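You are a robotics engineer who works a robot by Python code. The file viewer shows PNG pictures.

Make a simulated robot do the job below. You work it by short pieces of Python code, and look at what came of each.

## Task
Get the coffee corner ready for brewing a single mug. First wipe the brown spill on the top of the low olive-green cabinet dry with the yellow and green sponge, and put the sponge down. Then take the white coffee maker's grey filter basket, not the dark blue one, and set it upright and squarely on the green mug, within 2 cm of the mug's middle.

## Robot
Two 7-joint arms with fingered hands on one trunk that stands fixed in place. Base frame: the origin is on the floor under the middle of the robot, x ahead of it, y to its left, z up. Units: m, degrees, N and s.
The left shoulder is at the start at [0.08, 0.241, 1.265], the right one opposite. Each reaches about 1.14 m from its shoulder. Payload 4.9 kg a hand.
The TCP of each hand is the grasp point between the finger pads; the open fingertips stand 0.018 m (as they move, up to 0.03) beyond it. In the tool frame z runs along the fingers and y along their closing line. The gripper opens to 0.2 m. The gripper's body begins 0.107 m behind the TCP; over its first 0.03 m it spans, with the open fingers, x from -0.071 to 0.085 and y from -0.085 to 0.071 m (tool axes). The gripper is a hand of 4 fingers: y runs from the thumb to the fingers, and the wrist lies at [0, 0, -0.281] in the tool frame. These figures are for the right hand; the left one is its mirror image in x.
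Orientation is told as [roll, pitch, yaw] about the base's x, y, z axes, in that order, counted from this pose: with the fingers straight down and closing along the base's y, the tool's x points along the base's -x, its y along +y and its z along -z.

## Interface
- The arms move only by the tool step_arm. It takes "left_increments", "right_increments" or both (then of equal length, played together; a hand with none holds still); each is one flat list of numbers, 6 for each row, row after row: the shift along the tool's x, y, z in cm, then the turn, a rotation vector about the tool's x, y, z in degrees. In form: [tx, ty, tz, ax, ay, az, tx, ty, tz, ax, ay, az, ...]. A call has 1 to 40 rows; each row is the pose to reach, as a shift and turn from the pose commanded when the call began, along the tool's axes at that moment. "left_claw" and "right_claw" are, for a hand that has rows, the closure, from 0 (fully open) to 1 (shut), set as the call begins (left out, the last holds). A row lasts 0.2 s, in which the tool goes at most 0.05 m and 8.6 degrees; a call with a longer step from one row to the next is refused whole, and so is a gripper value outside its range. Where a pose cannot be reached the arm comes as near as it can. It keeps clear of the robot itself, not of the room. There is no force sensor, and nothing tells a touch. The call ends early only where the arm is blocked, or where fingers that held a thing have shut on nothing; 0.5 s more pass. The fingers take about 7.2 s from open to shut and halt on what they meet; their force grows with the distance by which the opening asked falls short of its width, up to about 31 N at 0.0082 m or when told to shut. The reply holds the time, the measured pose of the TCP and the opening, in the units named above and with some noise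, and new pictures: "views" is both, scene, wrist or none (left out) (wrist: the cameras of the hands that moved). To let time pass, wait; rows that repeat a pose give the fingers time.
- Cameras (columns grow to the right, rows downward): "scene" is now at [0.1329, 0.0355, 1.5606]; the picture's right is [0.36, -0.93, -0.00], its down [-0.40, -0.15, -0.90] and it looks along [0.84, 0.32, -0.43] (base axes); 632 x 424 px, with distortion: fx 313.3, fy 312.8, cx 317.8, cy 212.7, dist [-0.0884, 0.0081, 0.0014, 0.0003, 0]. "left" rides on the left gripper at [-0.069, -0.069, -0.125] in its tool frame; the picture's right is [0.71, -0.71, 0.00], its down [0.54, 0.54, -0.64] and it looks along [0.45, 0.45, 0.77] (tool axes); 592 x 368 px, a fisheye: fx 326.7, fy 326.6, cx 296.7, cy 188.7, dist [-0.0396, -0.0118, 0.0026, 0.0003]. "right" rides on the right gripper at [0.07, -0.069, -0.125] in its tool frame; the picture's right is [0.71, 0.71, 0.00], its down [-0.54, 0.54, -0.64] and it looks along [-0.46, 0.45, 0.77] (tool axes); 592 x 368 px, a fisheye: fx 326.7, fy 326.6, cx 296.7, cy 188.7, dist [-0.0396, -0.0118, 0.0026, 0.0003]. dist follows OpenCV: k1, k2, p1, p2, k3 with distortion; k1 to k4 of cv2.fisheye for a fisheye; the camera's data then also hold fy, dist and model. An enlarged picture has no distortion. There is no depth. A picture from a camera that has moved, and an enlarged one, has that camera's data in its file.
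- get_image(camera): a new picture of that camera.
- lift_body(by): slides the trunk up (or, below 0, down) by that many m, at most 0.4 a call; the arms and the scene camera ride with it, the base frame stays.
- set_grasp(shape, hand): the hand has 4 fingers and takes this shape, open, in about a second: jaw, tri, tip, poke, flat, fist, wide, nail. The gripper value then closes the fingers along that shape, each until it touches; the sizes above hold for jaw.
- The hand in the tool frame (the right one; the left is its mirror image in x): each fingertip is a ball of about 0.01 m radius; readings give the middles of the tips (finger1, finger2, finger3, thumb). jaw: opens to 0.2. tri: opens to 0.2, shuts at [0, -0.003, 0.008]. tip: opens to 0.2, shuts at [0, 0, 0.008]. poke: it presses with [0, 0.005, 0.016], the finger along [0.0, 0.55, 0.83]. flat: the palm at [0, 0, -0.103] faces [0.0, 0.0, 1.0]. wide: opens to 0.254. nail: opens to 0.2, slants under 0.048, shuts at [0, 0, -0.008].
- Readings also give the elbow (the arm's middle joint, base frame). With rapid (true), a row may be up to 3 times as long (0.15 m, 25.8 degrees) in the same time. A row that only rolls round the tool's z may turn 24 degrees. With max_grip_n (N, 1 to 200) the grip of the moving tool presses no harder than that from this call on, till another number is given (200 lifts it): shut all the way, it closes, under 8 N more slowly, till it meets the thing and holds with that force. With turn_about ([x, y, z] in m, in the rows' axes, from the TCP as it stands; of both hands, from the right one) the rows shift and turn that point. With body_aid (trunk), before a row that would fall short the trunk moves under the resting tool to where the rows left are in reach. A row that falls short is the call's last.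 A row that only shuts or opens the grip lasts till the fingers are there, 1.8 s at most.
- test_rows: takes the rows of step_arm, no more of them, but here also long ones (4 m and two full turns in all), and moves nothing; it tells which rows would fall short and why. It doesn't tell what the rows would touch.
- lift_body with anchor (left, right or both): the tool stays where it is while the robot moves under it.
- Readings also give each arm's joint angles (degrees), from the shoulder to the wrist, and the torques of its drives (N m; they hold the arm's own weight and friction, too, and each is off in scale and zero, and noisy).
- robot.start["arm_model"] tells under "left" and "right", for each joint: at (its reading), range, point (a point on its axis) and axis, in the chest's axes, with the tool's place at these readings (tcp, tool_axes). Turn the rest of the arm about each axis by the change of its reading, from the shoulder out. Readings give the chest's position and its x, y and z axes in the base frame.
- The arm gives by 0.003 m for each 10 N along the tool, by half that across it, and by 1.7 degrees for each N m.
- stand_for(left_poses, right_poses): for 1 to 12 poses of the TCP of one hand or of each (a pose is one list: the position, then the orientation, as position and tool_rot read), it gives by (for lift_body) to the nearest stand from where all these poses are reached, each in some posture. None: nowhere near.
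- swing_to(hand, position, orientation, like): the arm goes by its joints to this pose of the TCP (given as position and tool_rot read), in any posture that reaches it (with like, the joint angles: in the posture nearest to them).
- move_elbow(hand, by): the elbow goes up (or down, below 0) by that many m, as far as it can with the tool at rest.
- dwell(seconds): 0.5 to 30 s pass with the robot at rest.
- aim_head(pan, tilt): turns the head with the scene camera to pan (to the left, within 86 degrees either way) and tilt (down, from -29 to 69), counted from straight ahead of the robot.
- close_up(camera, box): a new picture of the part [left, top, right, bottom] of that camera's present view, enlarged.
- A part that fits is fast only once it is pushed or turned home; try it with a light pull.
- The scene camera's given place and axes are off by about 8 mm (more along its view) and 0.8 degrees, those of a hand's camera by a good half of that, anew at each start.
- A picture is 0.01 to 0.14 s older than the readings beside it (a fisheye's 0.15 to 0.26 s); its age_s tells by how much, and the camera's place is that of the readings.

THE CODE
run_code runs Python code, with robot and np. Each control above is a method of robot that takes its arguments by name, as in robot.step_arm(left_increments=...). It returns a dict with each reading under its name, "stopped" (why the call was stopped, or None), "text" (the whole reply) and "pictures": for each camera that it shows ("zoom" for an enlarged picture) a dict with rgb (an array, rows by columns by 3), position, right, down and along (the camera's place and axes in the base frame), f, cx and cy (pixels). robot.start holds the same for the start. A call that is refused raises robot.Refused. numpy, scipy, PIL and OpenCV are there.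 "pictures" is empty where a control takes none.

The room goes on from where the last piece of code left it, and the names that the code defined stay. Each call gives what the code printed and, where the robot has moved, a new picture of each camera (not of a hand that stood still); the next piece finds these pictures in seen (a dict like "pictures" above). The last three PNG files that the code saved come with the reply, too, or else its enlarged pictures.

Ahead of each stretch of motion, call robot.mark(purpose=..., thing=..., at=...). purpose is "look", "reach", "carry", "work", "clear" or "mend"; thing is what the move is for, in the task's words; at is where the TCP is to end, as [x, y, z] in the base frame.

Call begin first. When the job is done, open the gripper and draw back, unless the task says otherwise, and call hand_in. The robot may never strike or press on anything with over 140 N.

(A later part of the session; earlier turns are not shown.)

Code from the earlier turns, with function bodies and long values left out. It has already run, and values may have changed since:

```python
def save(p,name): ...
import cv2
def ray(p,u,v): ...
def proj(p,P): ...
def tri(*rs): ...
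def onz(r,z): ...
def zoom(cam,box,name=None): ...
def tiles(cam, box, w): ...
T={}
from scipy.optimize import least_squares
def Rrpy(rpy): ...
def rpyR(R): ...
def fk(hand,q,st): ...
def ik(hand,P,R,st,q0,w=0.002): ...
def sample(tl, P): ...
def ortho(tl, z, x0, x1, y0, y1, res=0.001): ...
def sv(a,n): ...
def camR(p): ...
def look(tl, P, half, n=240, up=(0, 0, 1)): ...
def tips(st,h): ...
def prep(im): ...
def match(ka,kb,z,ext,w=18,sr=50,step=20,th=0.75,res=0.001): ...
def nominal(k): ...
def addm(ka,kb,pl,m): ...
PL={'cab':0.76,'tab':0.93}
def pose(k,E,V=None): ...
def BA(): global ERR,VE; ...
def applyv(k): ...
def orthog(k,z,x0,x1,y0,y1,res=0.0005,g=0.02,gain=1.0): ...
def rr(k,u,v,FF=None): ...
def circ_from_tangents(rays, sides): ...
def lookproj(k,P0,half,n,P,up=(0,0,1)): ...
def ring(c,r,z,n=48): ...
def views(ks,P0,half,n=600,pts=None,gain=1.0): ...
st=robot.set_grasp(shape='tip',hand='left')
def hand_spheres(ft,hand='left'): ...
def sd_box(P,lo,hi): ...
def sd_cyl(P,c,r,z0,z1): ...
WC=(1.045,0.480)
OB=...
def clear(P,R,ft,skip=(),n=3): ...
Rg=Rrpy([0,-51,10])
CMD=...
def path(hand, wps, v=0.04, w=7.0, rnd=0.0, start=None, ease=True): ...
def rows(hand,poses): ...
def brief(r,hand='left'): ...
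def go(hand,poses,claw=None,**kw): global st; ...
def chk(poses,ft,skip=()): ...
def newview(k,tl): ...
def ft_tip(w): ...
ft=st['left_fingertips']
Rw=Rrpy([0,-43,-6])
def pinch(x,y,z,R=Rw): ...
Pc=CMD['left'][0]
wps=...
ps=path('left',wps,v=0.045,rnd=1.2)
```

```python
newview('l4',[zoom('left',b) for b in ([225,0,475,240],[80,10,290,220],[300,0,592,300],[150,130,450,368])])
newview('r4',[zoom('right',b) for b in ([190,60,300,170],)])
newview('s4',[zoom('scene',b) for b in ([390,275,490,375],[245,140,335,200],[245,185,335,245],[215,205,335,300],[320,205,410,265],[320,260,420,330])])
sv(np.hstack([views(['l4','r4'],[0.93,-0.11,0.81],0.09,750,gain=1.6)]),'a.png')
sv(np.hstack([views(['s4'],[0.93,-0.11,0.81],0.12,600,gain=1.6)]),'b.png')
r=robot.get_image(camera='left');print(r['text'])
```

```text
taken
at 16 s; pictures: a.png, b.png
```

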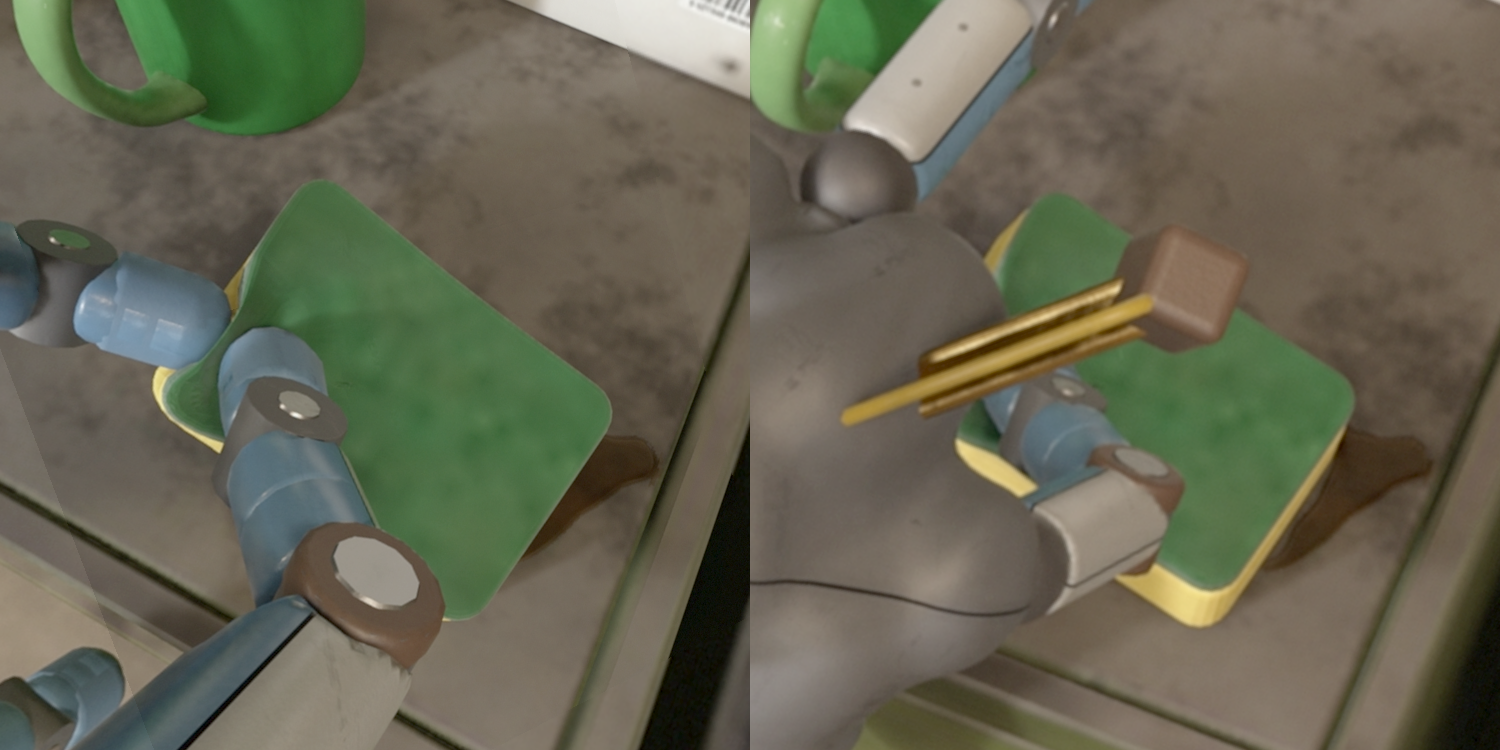

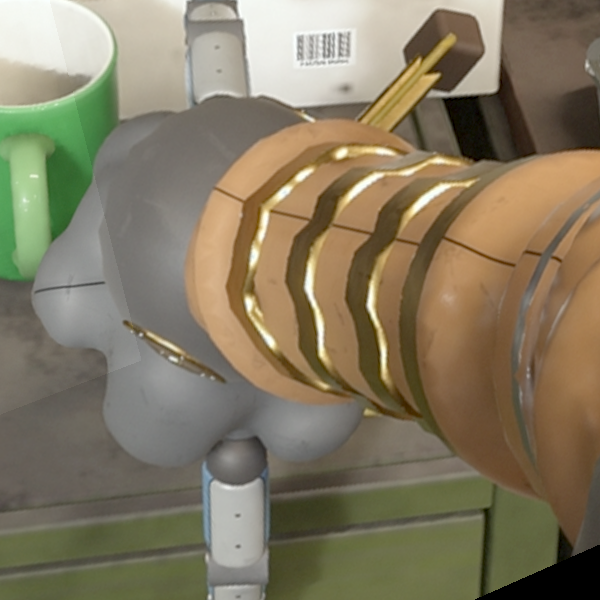

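```python
views(['l4','r4'],[0.93,-0.11,0.81],0.09,750)
for n,a,b in (('far left',(319,181),(303,194)),('far right',(611,408),(603,395)),('near right',(462,619),(465,590)),('near left',(163,392),(207,432))):
    print(n,tri(rr('l4',*a),rr('r4',*b)))
for ka,kb in (('l4','r0'),('l4','s0'),('r4','r0')):
    m=match(ka,kb,PL['cab'],(0.87,1.09,-0.18,0.1),sr=12,step=10,w=14)
    print(ka,kb,len(m),np.median([o[1]-o[0] for o in m],0) if m else None);addm(ka,kb,'cab',m)
for ka,kb in (('s4','l1'),('s4','l0'),('l2','l0')):
    m=match(ka,kb,PL['tab'],(0.83,1.05,0.38,0.8),sr=12,step=14)
    print(ka,kb,len(m),np.median([o[1]-o[0] for o in m],0) if m else None);addm(ka,kb,'tab',m)
BA()
```

```text
far left (array([ 0.9585, -0.0797,  0.8319]), [0.0008, 0.0008])
far right (array([ 0.9462, -0.1627,  0.8121]), [0.0009, 0.0009])
near right (array([ 0.8892, -0.1514,  0.8039]), [0.0012, 0.0012])
near left (array([ 0.8961, -0.0797,  0.8267]), [0.0049, 0.0049])
l4 r0 99 [-0.003   0.0001  0.    ]
l4 s0 98 [-0.003   0.0002  0.    ]
r4 r0 79 [-0.0006 -0.0006  0.    ]
s4 l1 145 [-0.0001 -0.0002  0.    ]
s4 l0 116 [-0.0002 -0.0004  0.    ]
l2 l0 61 [ 0.0009 -0.0026  0.    ]
s0 0.0009788970746252717
s0 0.0008933634789198902
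s0 0.0010067836831159094
s0 0.0018313724860055595
s0 0.000689301447749555
r0 0.0004488277188892451
r0 0.0010367569602135222
r0 0.001165873591876966
r0 0.0008094967073651665
l0 0.0013430890001074555
l0 0.0013355060521694664
l0 0.0015059058364635504
l0 0.0005200584550306679
s0 r0 cab 229 0.00031832389422496455
s0 l0 cab 44 0.00039329675451403226
r0 l0 cab 34 0.0003595324316459883
s0 r0 tab 23 0.0005950885524277851
s0 l0 tab 29 0.0003376046272374793
r0 l0 tab 56 0.0005827890920515888
l1 l0 tab 135 0.00028510811758850985
l1 r0 tab 45 0.000331469081066719
l1 s0 tab 23 0.0003703498631258799
l4 r0 cab 99 0.00029786178170144924
l4 s0 cab 98 0.00037989145933687803
r4 r0 cab 79 0.00033619400019404747
s4 l1 tab 145 0.00024614708410375705
s4 l0 tab 116 0.00027043128253923486
l2 l0 tab 61 0.0003006434062056563
[[ 5.9036  3.3512 -5.5809 -0.0688  1.0055  0.1534]
 [ 0.7164  1.3465  7.5732 -0.1972  0.0934 -0.4126]
 [-1.8578  1.108  -0.643  -0.0066  0.1541 -0.088 ]]
[[1.1638 0.8628 0.8728 0.0681 0.0881 0.0617]
 [0.8329 0.8213 0.8834 0.0755 0.0772 0.0799]
 [0.547  0.5768 0.7199 0.0728 0.071  0.0675]]
{'cab': np.float64(0.779307546015119), 'tab': np.float64(0.9491124818813682)} [0.0008 0.0006]
at 16 s; pictures: none, as the robot has not moved
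```

```python
OB['bench']=lambda P:np.minimum(sd_box(P,[0.83,-1.2,0],[1.45,-0.235,0.772]),sd_box(P,[0.88,-0.4,0.77],[1.07,-0.255,0.83]))
robot.mark(purpose='mend',thing='yellow and green sponge',at=[0.916,-0.115,0.80])
go('left',path('left',[(pinch(0.915,-0.079,0.815),Rw)],v=0.005))
Rw=Rrpy([0,-43,-8])
def pinch(x,y,z,R=None): return np.array([x,y,z])-(Rw if R is None else R)@np.array([0,0,0.007])
ps=[CMD['left']]*1+path('left',[(CMD['left'][0]+[0,0,0.003],CMD['left'][1],0.001),(CMD['left'][0]+[0,-0.003,0.012],CMD['left'][1],0.004),(pinch(0.919,-0.115,0.827),Rw,0.004)],ease=False,rnd=1)
chk(ps,ft_tip(0.125))
go('left',ps[1:],claw=0.37)
```

```text
t 17.2 stopped None
  position [0.9103, -0.0747, 0.8183]
  tool_rot [0.2, -43.1, -6.3]
  grip_width 0.0191
  fingertips [[-0.1146, -0.0003, 0.006], [-0.0001, 0.0085, 0.0032], [0.1145, 0.0003, 0.005], [0.0001, -0.0136, 0.0039]]
  joint angles [-54.9, 91.2, 125.0, 74.0, -58.6, -21.0, 32.6]
  joint torques [-1.24, 32.88, -12.39, -1.45, 0.5, 0.44, -0.07]
  elbow [0.3646, -0.1073, 1.2456]
  chest [0.006, -0.0019, 1.261]
  cmd [ 0.9124 -0.0752  0.8181] [  0. -43.  -6.]
16 rows [('mug', 0.0161), ('cab', 0.0228), ('bench', 0.0412), ('bluehandle', 0.0602), ('blue', 0.0718)]
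t 21.8 stopped None
  position [0.9117, -0.1148, 0.8331]
  tool_rot [-0.2, -43.0, -7.9]
  grip_width 0.1257
  fingertips [[-0.1459, 0.0004, -0.0122], [-0.0001, 0.0713, 0.008], [0.1464, 0.0005, -0.0131], [0.0005, -0.0718, 0.0073]]
  joint angles [-56.3, 91.3, 123.6, 71.2, -66.0, -21.4, 40.8]
  joint torques [-0.09, 35.05, -12.96, -1.85, 0.51, 0.84, 0.0]
  elbow [0.3563, -0.1109, 1.2474]
  chest [0.0062, -0.0022, 1.2608]
  cmd [ 0.9143 -0.1143  0.8321] [  0. -43.  -8.]
at 22 s; pictures: scene, left
```

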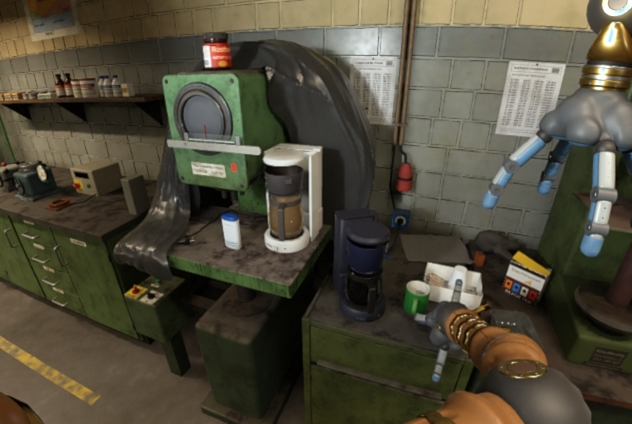

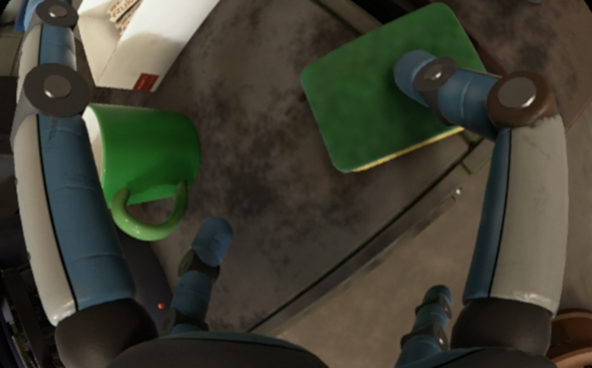

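```python
newview('l5',[zoom('left',b) for b in ([280,0,500,200],[80,10,290,240],[300,0,592,300],[180,60,420,300])])
newview('r5',[zoom('right',b) for b in ([175,50,285,160],)])
sv(np.hstack([views(['l5','r5'],[0.92,-0.17,0.80],0.09,750,gain=1.6)]),'a.png')
sv(np.hstack([orthog(k,0.810,0.83,1.03,-0.27,-0.03,res=0.00033,gain=1.7) for k in ('l5','r5')]),'b.png')
```

```text
at 22 s; pictures: a.png, b.png
```

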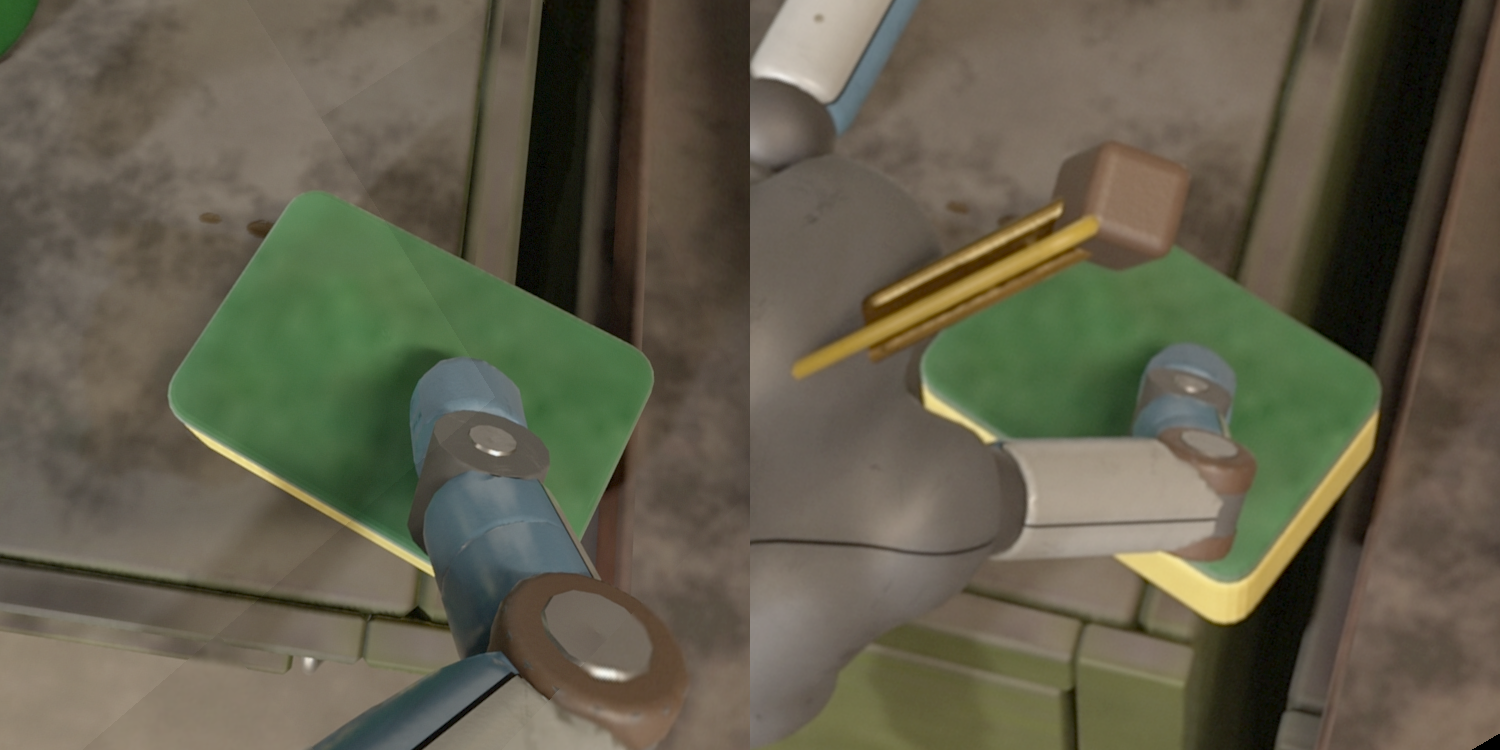

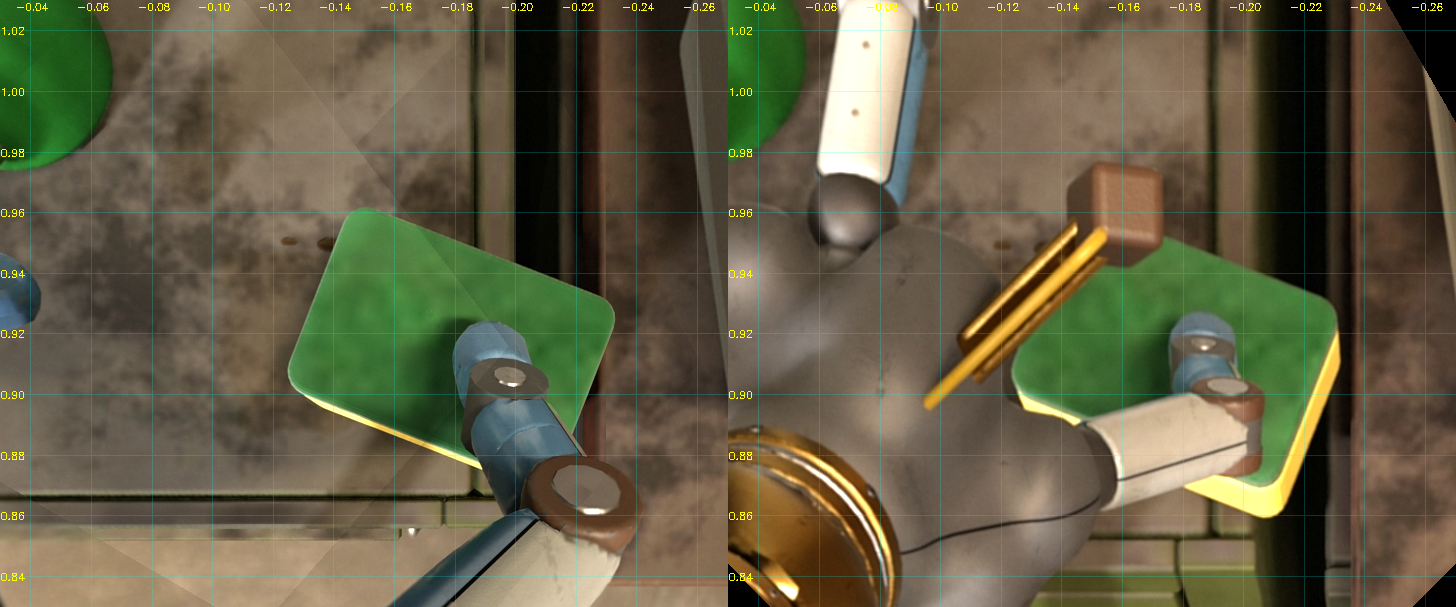

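```python
Rw=Rrpy([0,-35,-21])
ps=path('left',[(pinch(0.917,-0.179,0.834),Rw,0.02),(pinch(0.917,-0.179,0.794),Rw,0.012)],rnd=0.6);chk(ps,ft_tip(0.12))
print(robot.test_rows(left_increments=rows('left',ps+[(pinch(0.94,-0.165,0.792),Rw),(pinch(0.94,-0.1,0.792),Rw)]))['text'])
for P,R in ps: print(P+R@np.array([0,-0.07,0.008]))
```

```text
9 rows [('bench', -0.0105), ('cab', 0.0037), ('mug', 0.0234), ('caddy', 0.0692), ('bluehandle', 0.1058)]
every row is in reach
left fingertips at the last pose, as now bent (base frame): [[1.038, -0.139, 0.893], [0.964, -0.033, 0.792], [0.815, -0.053, 0.725], [0.912, -0.167, 0.792]]
[ 0.9082 -0.1906  0.8269]
[ 0.9044 -0.2036  0.8282]
[ 0.8994 -0.2208  0.8301]
[ 0.8947 -0.237   0.8318]
[ 0.8925 -0.2444  0.8267]
[ 0.8924 -0.2446  0.816 ]
[ 0.8924 -0.2446  0.8051]
[ 0.8924 -0.2446  0.797 ]
[ 0.8924 -0.2446  0.7932]
at 22 s; pictures: scene
```

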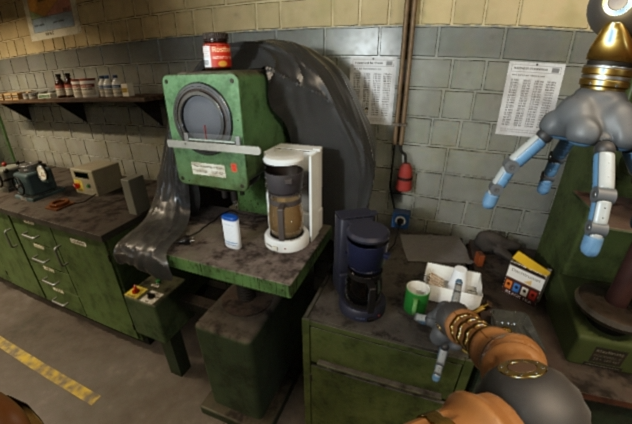

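```python
OB['bench']=lambda P:np.minimum(sd_box(P,[0.83,-1.2,0],[1.45,-0.235,0.772]),np.minimum(sd_box(P,[0.88,-0.4,0.77],[1.07,-0.27,0.83]),sd_box(P,[0.93,-0.4,0.77],[1.07,-0.255,0.83])))
robot.mark(purpose='mend',thing='yellow and green sponge',at=list(map(float,ps[-1][0])))
go('left',ps,claw=0.41,views='wrist')
save(st['pictures']['left'],'a.png')
go('left',[CMD['left']],claw=0.65,max_grip_n=12)
```

```text
t 24.1 stopped None
  position [0.9104, -0.1789, 0.8016]
  tool_rot [-0.1, -34.8, -20.8]
  grip_width 0.1176
  fingertips [[-0.1448, 0.0003, -0.0121], [-0.0004, 0.0677, 0.0078], [0.1447, -0.0006, -0.012], [-0.0004, -0.0684, 0.0078]]
  joint angles [-51.3, 87.5, 123.1, 56.3, -82.6, -30.7, 49.8]
  joint torques [0.02, 37.33, -10.47, -2.57, 0.67, 0.93, -0.07]
  elbow [0.3868, -0.0872, 1.2225]
  chest [0.0069, -0.003, 1.2631]
  cmd [ 0.9133 -0.1776  0.7997] [  0. -35. -21.]
t 25.6 stopped None
  position [0.9105, -0.1788, 0.8017]
  tool_rot [-0.1, -34.8, -20.8]
  grip_width 0.0689
  fingertips [[-0.1302, 0.0004, -0.0002], [0.0004, 0.0385, 0.0052], [0.1305, -0.0007, -0.0009], [0.0007, -0.0382, 0.0062]]
  joint angles [-51.3, 87.5, 123.1, 56.3, -82.6, -30.7, 49.8]
  joint torques [-0.12, 37.36, -10.99, -2.88, 0.58, 0.91, -0.06]
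  elbow [0.3855, -0.0841, 1.2222]
  chest [0.0069, -0.003, 1.2631]
  cmd [ 0.9133 -0.1776  0.7997] [  0. -35. -21.]
at 26 s; pictures: scene, left, a.png
```

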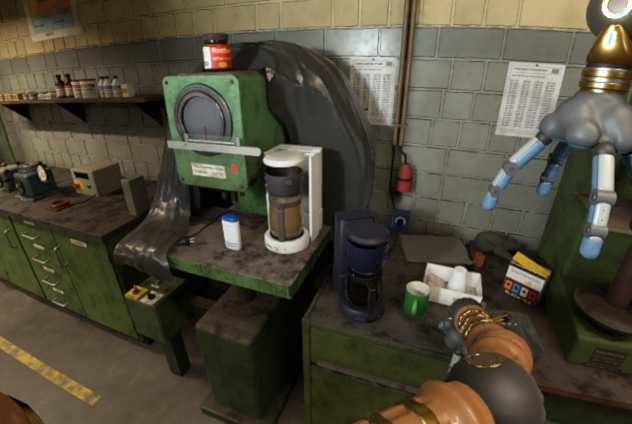

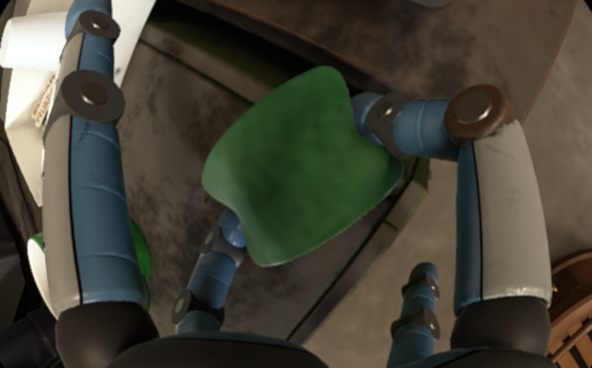

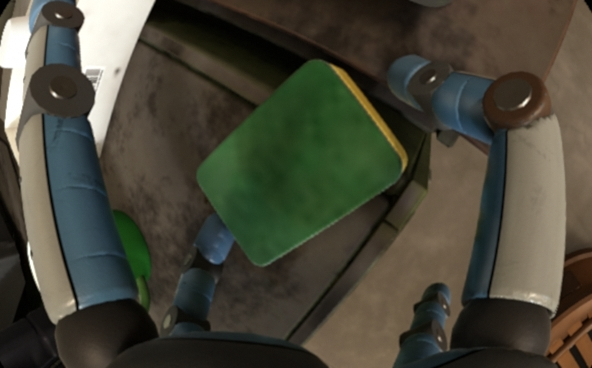

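```python
ft=st['left_fingertips']
R2=Rrpy([0,-35,-12]);zw=0.791
wps=[(pinch(0.917,-0.165,zw),Rw),(pinch(0.917,-0.10,zw,R2),R2),(pinch(0.944,-0.097,zw,R2),R2),(pinch(0.944,-0.165,zw,R2),R2),(pinch(0.938,-0.165,zw,R2),R2),(pinch(0.938,-0.095,zw,R2),R2),(pinch(0.92,-0.08,0.82,R2),R2,0.02),(pinch(0.85,-0.03,0.855,R2),R2,0.03)]
ps=path('left',wps,v=0.012,rnd=0.6);chk(ps,ft)
robot.mark(purpose='work',thing='brown spill',at=list(map(float,ps[-1][0])))
go('left',ps)
newview('r6',[zoom('right',b) for b in ([185,55,285,155],)])
newview('l6',[zoom('left',b) for b in ([280,0,500,200],[200,0,520,12])])
newview('s6',[zoom('scene',b) for b in ([400,300,490,370],)])
sv(np.hstack([orthog(k,0.7793,0.83,1.05,-0.25,-0.03,res=0.0004,gain=1.7) for k in ('l6','r6','r0')]),'b.png')
```

```text
28 rows [('cab', 0.0018), ('mug', 0.0041), ('bench', 0.0212), ('caddy', 0.0345), ('bluehandle', 0.0502)]
t 31.7 stopped None
  position [0.8434, -0.0299, 0.8619]
  tool_rot [0.2, -34.9, -11.9]
  grip_width 0.0639
  fingertips [[-0.1391, -0.0001, -0.0064], [0.0004, 0.0447, 0.0089], [0.1438, -0.0002, -0.0106], [-0.0004, -0.0431, 0.0094]]
  joint angles [-58.6, 98.1, 121.0, 90.5, -61.5, -36.6, 24.8]
  joint torques [0.32, 32.23, -14.21, -1.37, 0.83, 0.59, -0.02]
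  elbow [0.3439, -0.1233, 1.3006]
  chest [0.0067, -0.0031, 1.2586]
  cmd [ 0.8461 -0.0292  0.8607] [ -0. -35. -12.]
at 32 s; pictures: scene, left, b.png
```

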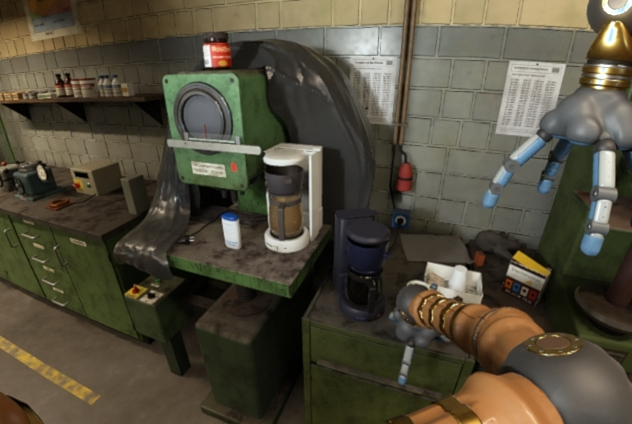

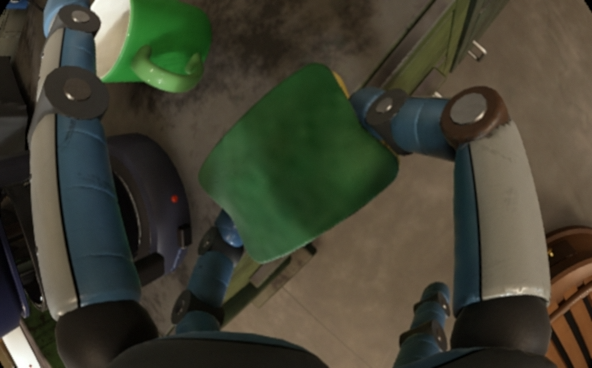

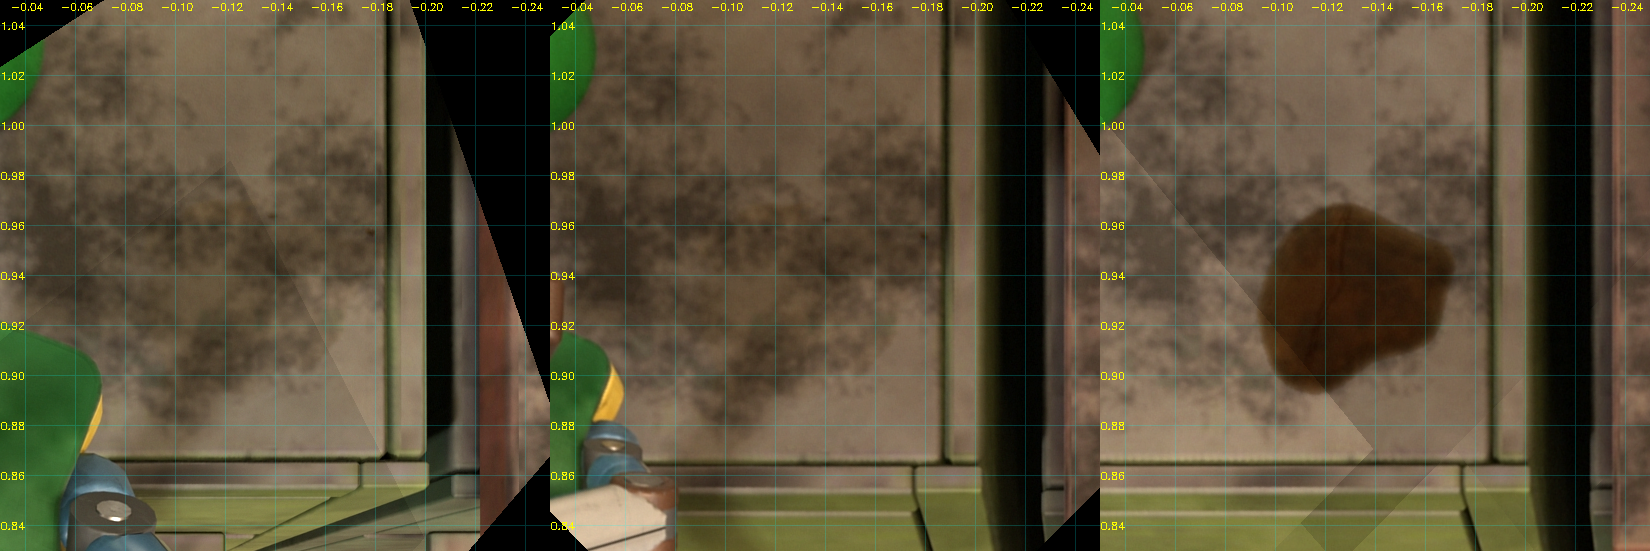

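```python
def chroma(k,x0=0.85,x1=1.03,y0=-0.22,y1=-0.04,res=0.0005,tl=None):
    im=ortho(tl or T[k],0.7793,x0,x1,y0,y1,res).astype(np.float32)+2
    b=cv2.GaussianBlur(im,(0,0),2.5);c=np.log(b[...,0]/b[...,2]);med=np.median(c[im.sum(2)>30])
    v=cv2.applyColorMap(np.clip((c-med)*500+90,0,255).astype(np.uint8),cv2.COLORMAP_JET)[...,::-1]
    g=np.clip(im*120/np.median(im[im.sum(2)>30],0),0,255).astype(np.uint8)
    return np.vstack([g,v])
sv(np.hstack([chroma(k) for k in ('r0','l5','r6','l6')]),'a.png')
newview('l6b',[zoom('left',[185,45,415,275])]);newview('r6b',[zoom('right',[250,85,330,165])])
sv(views(['l6b','r6b'],[0.85,-0.03,0.86],0.07,600,gain=1.6),'b.png')
```

```text
at 32 s; pictures: a.png, b.png
```

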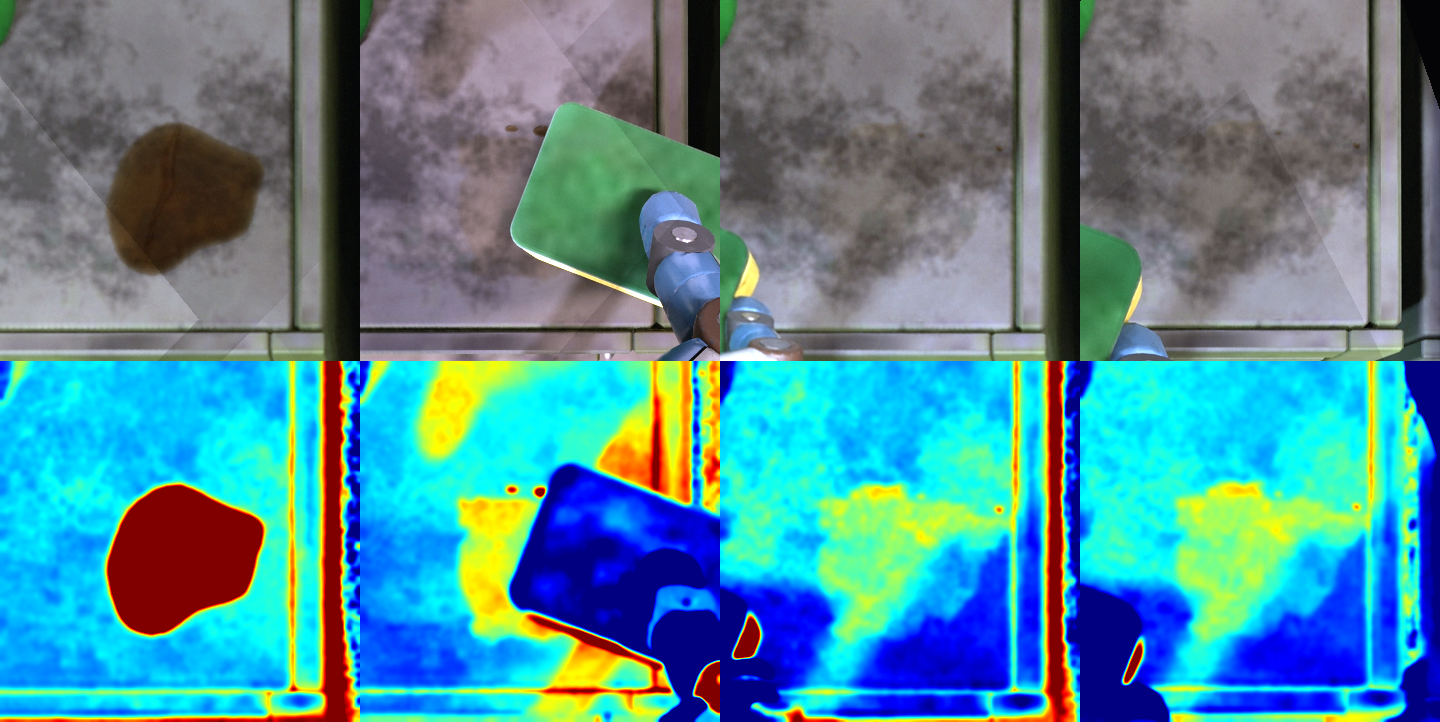

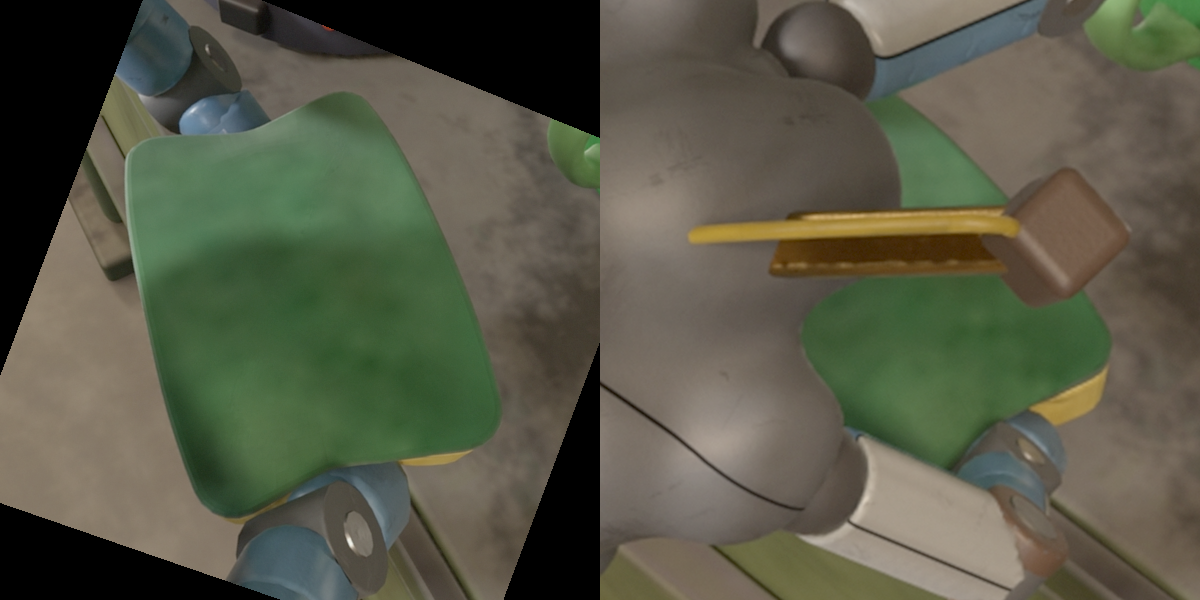

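```python
zw=0.7895
wps=[(pinch(0.925,-0.10,0.815,R2),R2,0.03),(pinch(0.945,-0.108,zw,R2),R2),(pinch(0.945,-0.178,zw,R2),R2),(pinch(0.915,-0.178,zw,R2),R2),(pinch(0.915,-0.105,zw,R2),R2),
(pinch(0.945,-0.108,zw,R2),R2),(pinch(0.945,-0.175,zw,R2),R2),(pinch(0.93,-0.175,zw,R2),R2),(pinch(0.925,-0.10,zw,R2),R2),(pinch(0.905,-0.075,0.815,R2),R2,0.02),(pinch(0.875,-0.03,0.835,R2),R2,0.03)]
ps=path('left',wps,v=0.014,rnd=0.6);chk(ps,ft)
robot.mark(purpose='work',thing='brown spill',at=list(map(float,ps[-1][0])))
go('left',ps,claw=0.62)
newview('r7',[zoom('right',b) for b in ([185,55,285,155],)])
newview('l7',[zoom('left',b) for b in ([280,0,500,200],[200,0,520,12])])
sv(np.hstack([chroma(k) for k in ('r6','l6','r7','l7')]),'a.png')
```

```text
38 rows [('cab', 0.0003), ('mug', 0.0088), ('bench', 0.0092), ('caddy', 0.0329), ('bluehandle', 0.0367)]
t 39.8 stopped None
  position [0.8697, -0.029, 0.8418]
  tool_rot [0.1, -34.9, -11.8]
  grip_width 0.0639
  fingertips [[-0.1417, 0.0003, -0.0105], [0.0, 0.0467, 0.0086], [0.1402, -0.0007, -0.0077], [-0.0009, -0.0441, 0.0094]]
  joint angles [-54.9, 95.7, 122.4, 84.1, -63.3, -34.8, 27.2]
  joint torques [0.06, 32.64, -13.5, -1.7, 0.8, 0.58, -0.04]
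  elbow [0.3671, -0.1036, 1.2802]
  chest [0.0063, -0.0026, 1.2613]
  cmd [ 0.8711 -0.0292  0.8407] [ -0. -35. -12.]
at 40 s; pictures: scene, left, a.png
```

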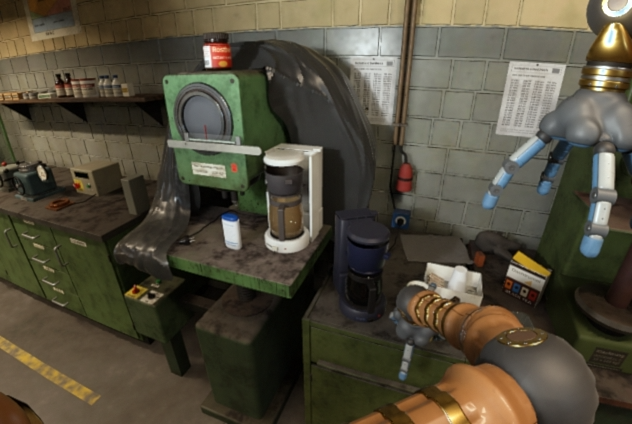

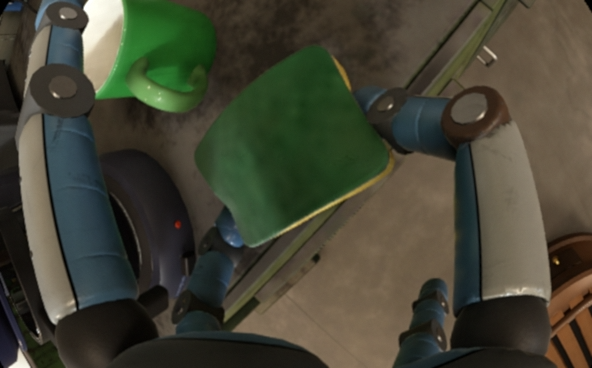

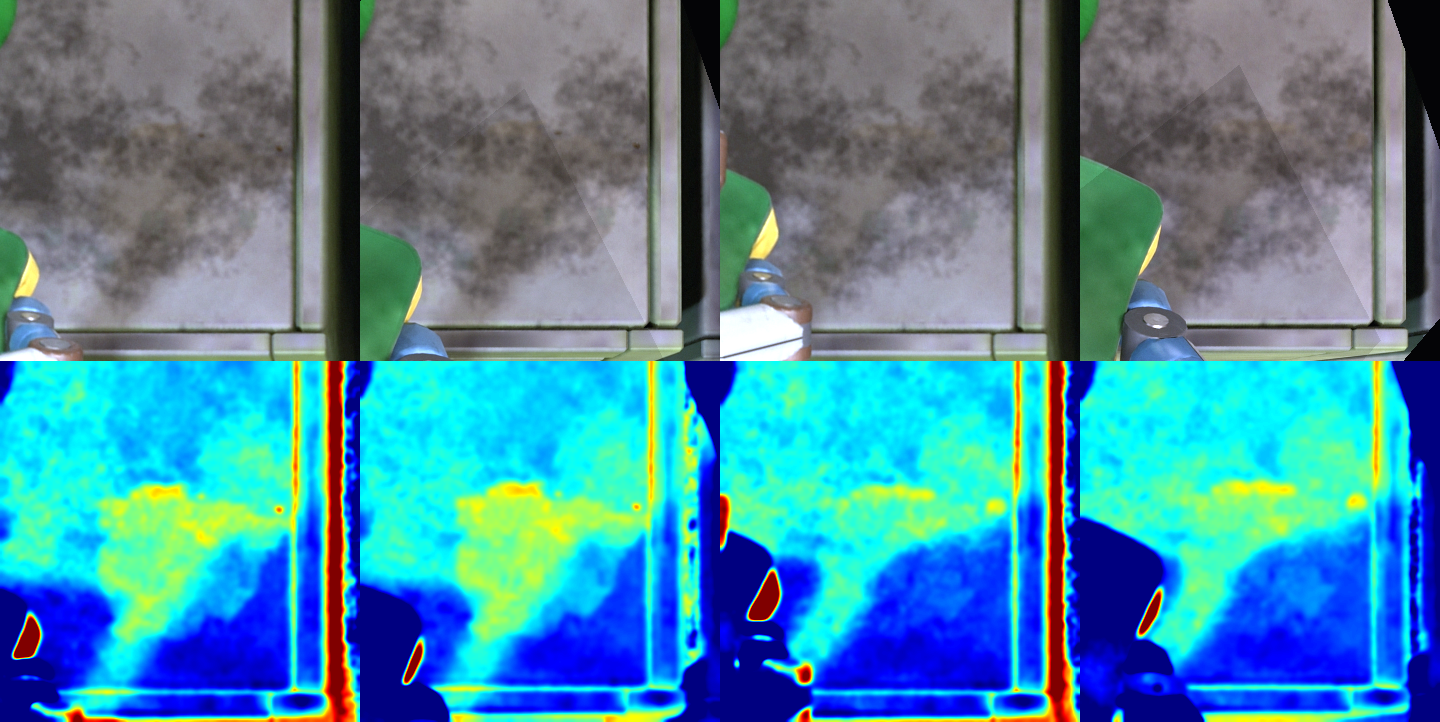

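```python
st=robot.dwell(seconds=8);brief(st)
newview('r8',[zoom('right',b) for b in ([185,55,285,155],)])
newview('l8',[zoom('left',b) for b in ([280,0,500,200],[200,0,520,12],[185,35,415,265])])
sv(np.hstack([chroma(k) for k in ('r7','l7','r8','l8')]),'a.png')
sv(np.hstack([views(['l8'],[0.88,-0.03,0.84],0.07,600,gain=1.6),orthog('l8',0.856,0.8,0.98,-0.12,0.06,res=0.0003,gain=1.6)[:600]]),'b.png')
```

```text
t 47.8 stopped None
  position [0.8695, -0.0291, 0.8419]
  tool_rot [0.2, -34.9, -11.9]
  grip_width 0.0639
  fingertips [[-0.1427, -0.0001, -0.0104], [0.0, 0.0467, 0.0086], [0.141, -0.0004, -0.0094], [-0.0009, -0.0441, 0.0094]]
  joint angles [-54.9, 95.7, 122.4, 84.1, -63.5, -34.8, 27.3]
  joint torques [0.03, 32.87, -13.8, -1.53, 0.82, 0.56, -0.04]
  elbow [0.3631, -0.1047, 1.2862]
  chest [0.0063, -0.0029, 1.2613]
at 48 s; pictures: scene, a.png, b.png
```

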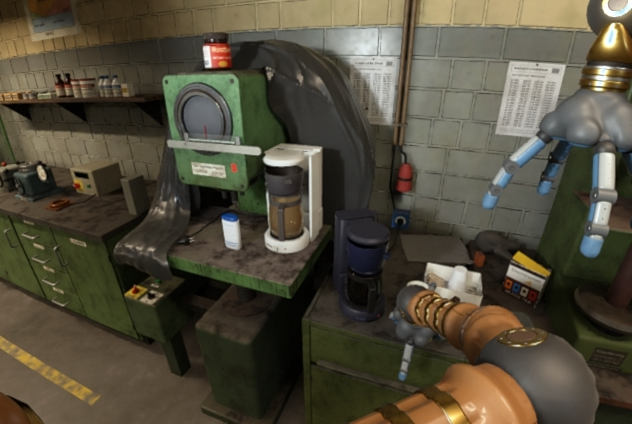

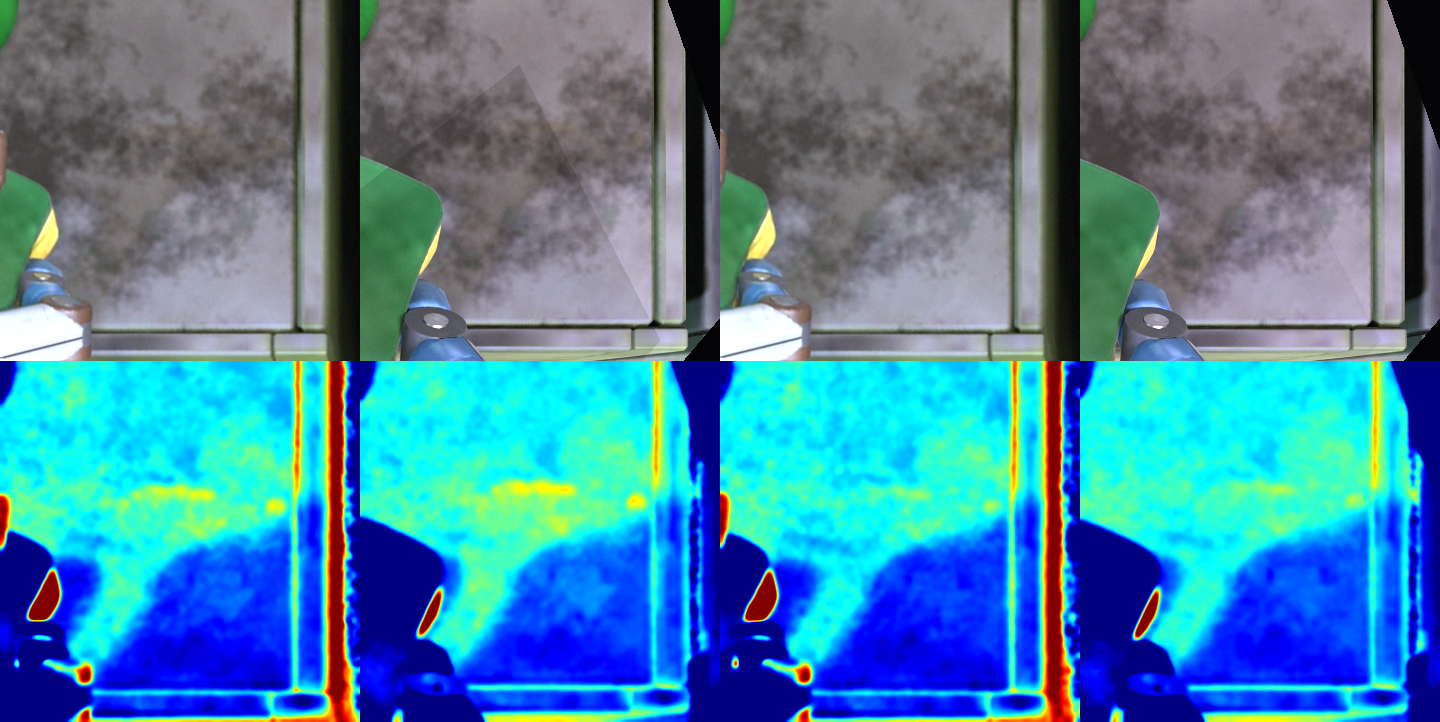

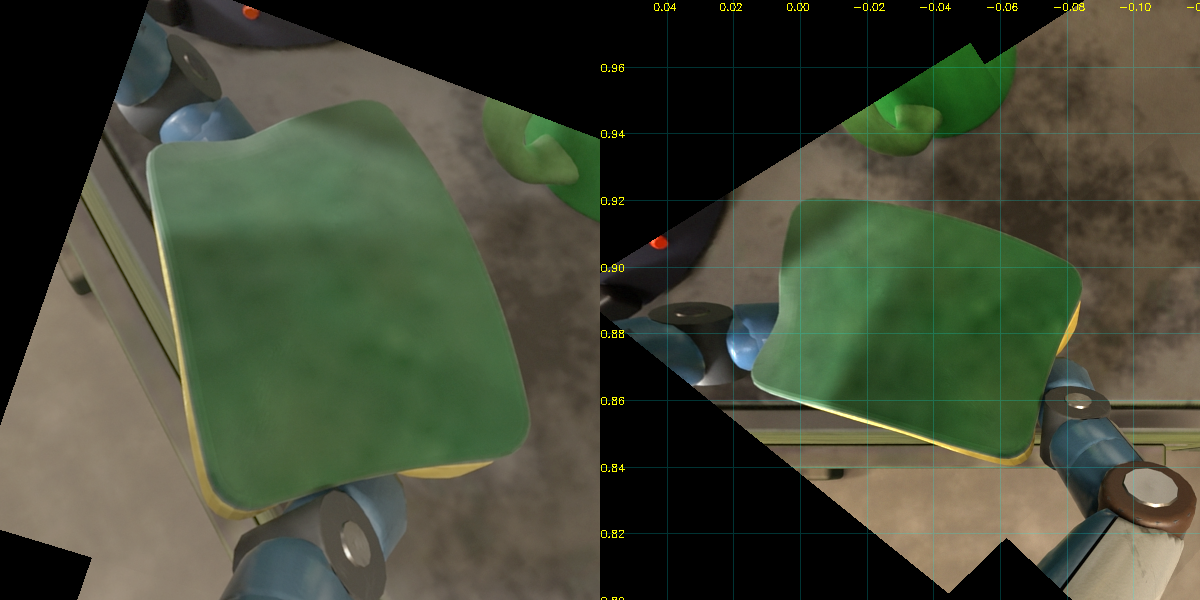

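```python
R3=Rrpy([0,-39,-12])
ps=path('left',[(pinch(0.893,-0.04,0.7925,R3),R3)],v=0.015);chk(ps,ft_tip(0.115))
robot.mark(purpose='carry',thing='yellow and green sponge',at=list(map(float,ps[-1][0])))
go('left',ps)
robot.mark(purpose='clear',thing='yellow and green sponge',at=list(map(float,ps[-1][0])))
go('left',[CMD['left']],claw=0.41)
sv(views(['s4','l0','r0'],[1.02,0.46,1.21],0.1,600,gain=1.6),'a.png')
```

```text
5 rows [('cab', 0.0022), ('bluehandle', 0.0222), ('mug', 0.0228), ('blue', 0.0507), ('caddy', 0.0948)]
t 49.2 stopped None
  position [0.8848, -0.0384, 0.7993]
  tool_rot [0.0, -38.8, -11.9]
  grip_width 0.0639
  fingertips [[-0.1427, -0.0001, -0.0104], [0.0, 0.0467, 0.0086], [0.141, -0.0004, -0.0094], [-0.0009, -0.0441, 0.0094]]
  joint angles [-54.2, 90.2, 123.2, 79.6, -53.1, -31.5, 22.0]
  joint torques [-0.5, 31.84, -12.81, -0.97, 0.75, 0.45, 0.01]
  elbow [0.3717, -0.097, 1.2386]
  chest [0.006, -0.0029, 1.2608]
  cmd [ 0.8887 -0.0391  0.7979] [ -0. -39. -12.]
t 51.2 stopped None
  position [0.8852, -0.0383, 0.7974]
  tool_rot [0.1, -38.8, -12.0]
  grip_width 0.1183
  fingertips [[-0.1458, 0.0003, -0.0128], [-0.0018, 0.0687, 0.0078], [0.1452, 0.0004, -0.0137], [0.0, -0.0695, 0.0079]]
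  joint angles [-54.1, 90.1, 123.2, 79.3, -53.3, -31.3, 22.2]
  joint torques [-0.44, 32.14, -12.69, -1.11, 0.85, 0.4, 0.01]
  elbow [0.3678, -0.1033, 1.2401]
  chest [0.0061, -0.0029, 1.2608]
  cmd [ 0.8887 -0.0391  0.7979] [ -0. -39. -12.]
at 51 s; pictures: scene, left, a.png
```

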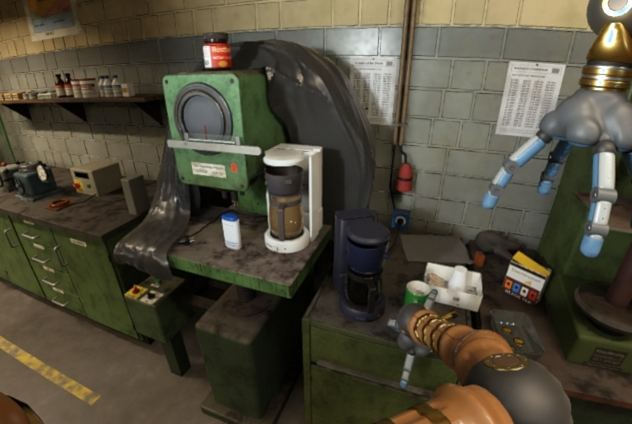

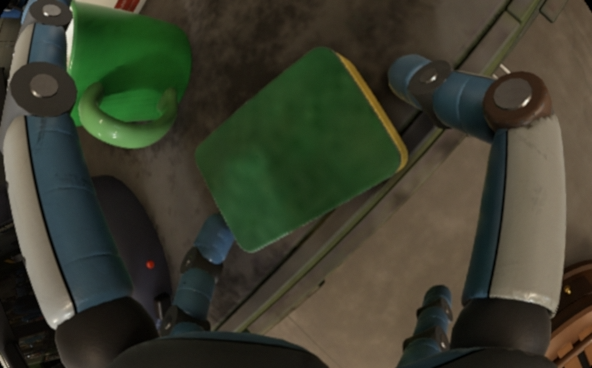

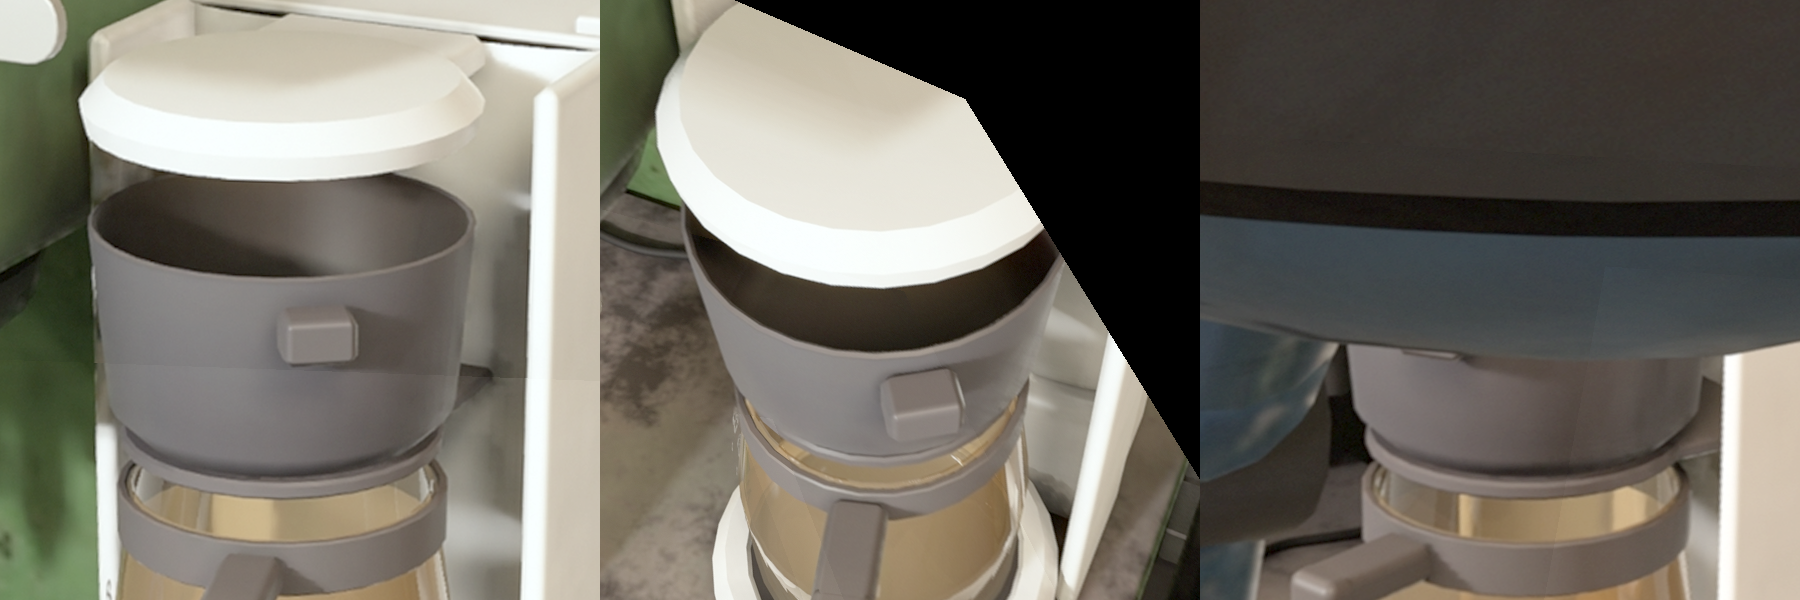

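```python
def fitcirc(obs,x0):
    rs=[rr(k,u,v) for k,u,v in obs]
    f=lambda x:[np.hypot(*(onz(r,x[2])[:2]-x[:2]))-x[3] for r in rs]
    o=least_squares(f,x0);return o.x,np.abs(o.fun).max()
S=lambda k,l:[(k,)+p for p in l]
print('rim',fitcirc(S('s4',[(88,218),(475,220),(280,281),(150,264),(400,266)])+S('l0',[(275,354),(160,315),(110,262),(380,331),(440,287)]),[1.045,0.48,1.23,0.065]))
print('lid low',fitcirc(S('s4',[(280,181),(150,166),(400,168)])+S('l0',[(278,288),(170,255),(400,258)]),[1.045,0.48,1.26,0.065]))
print('ring low',fitcirc(S('s4',[(282,499),(124,442),(443,442)])+S('r0',[(327,499),(166,440),(487,440)])+S('l0',[(280,466)]),[1.045,0.48,1.15,0.055]))
tb=[]
for a,b in (((286,324),(288,412)),((353,322),(358,403)),((286,366),(290,441)),((353,364),(358,432))):
    r=tri(rr('s4',*a),rr('l0',*b));tb.append(r[0]);print(r)
print('tab root',tri(rr('s4',282,308),rr('l0',284,378)),tri(rr('s4',346,306),rr('l0',350,369)))
tc=np.mean(tb,0);print(tc,np.hypot(*(tc[:2]-WC)),np.degrees(np.arctan2(*(WC-tc[:2])[::-1])))
c=WC
sv(views(['s4','l0','r0'],[1.02,0.46,1.21],0.1,600,gain=1.6,pts=np.vstack([ring(c,0.0655,1.23),ring(c,0.059,1.168),ring(c,0.051,1.152),ring(c,0.056,1.147)])),'a.png')
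sv(views(['r0','r2','s4'],[1.03,0.47,1.16],0.07,600,gain=1.9),'b.png')
```

```text
rim (array([1.0451, 0.4782, 1.2288, 0.0649]), np.float64(0.002591856381202677))
lid low (array([1.0371, 0.4741, 1.2627, 0.0587]), np.float64(0.0019206730470469197))
ring low (array([1.042 , 0.4776, 1.1503, 0.0557]), np.float64(0.0008430799441034725))
(array([0.9718, 0.442 , 1.2197]), [0.0006, 0.0006])
(array([0.9836, 0.424 , 1.2194]), [0.0005, 0.0005])
(array([0.9703, 0.4411, 1.2062]), [0.0003, 0.0003])
(array([0.9822, 0.4231, 1.2058]), [0.0003, 0.0003])
tab root (array([0.9819, 0.4482, 1.221 ]), [0.0003, 0.0003]) (array([0.9935, 0.431 , 1.2206]), [0.0003, 0.0003])
[0.977  0.4326 1.2128] 0.08293433244479932 34.886926963115165
at 51 s; pictures: a.png, b.png
```

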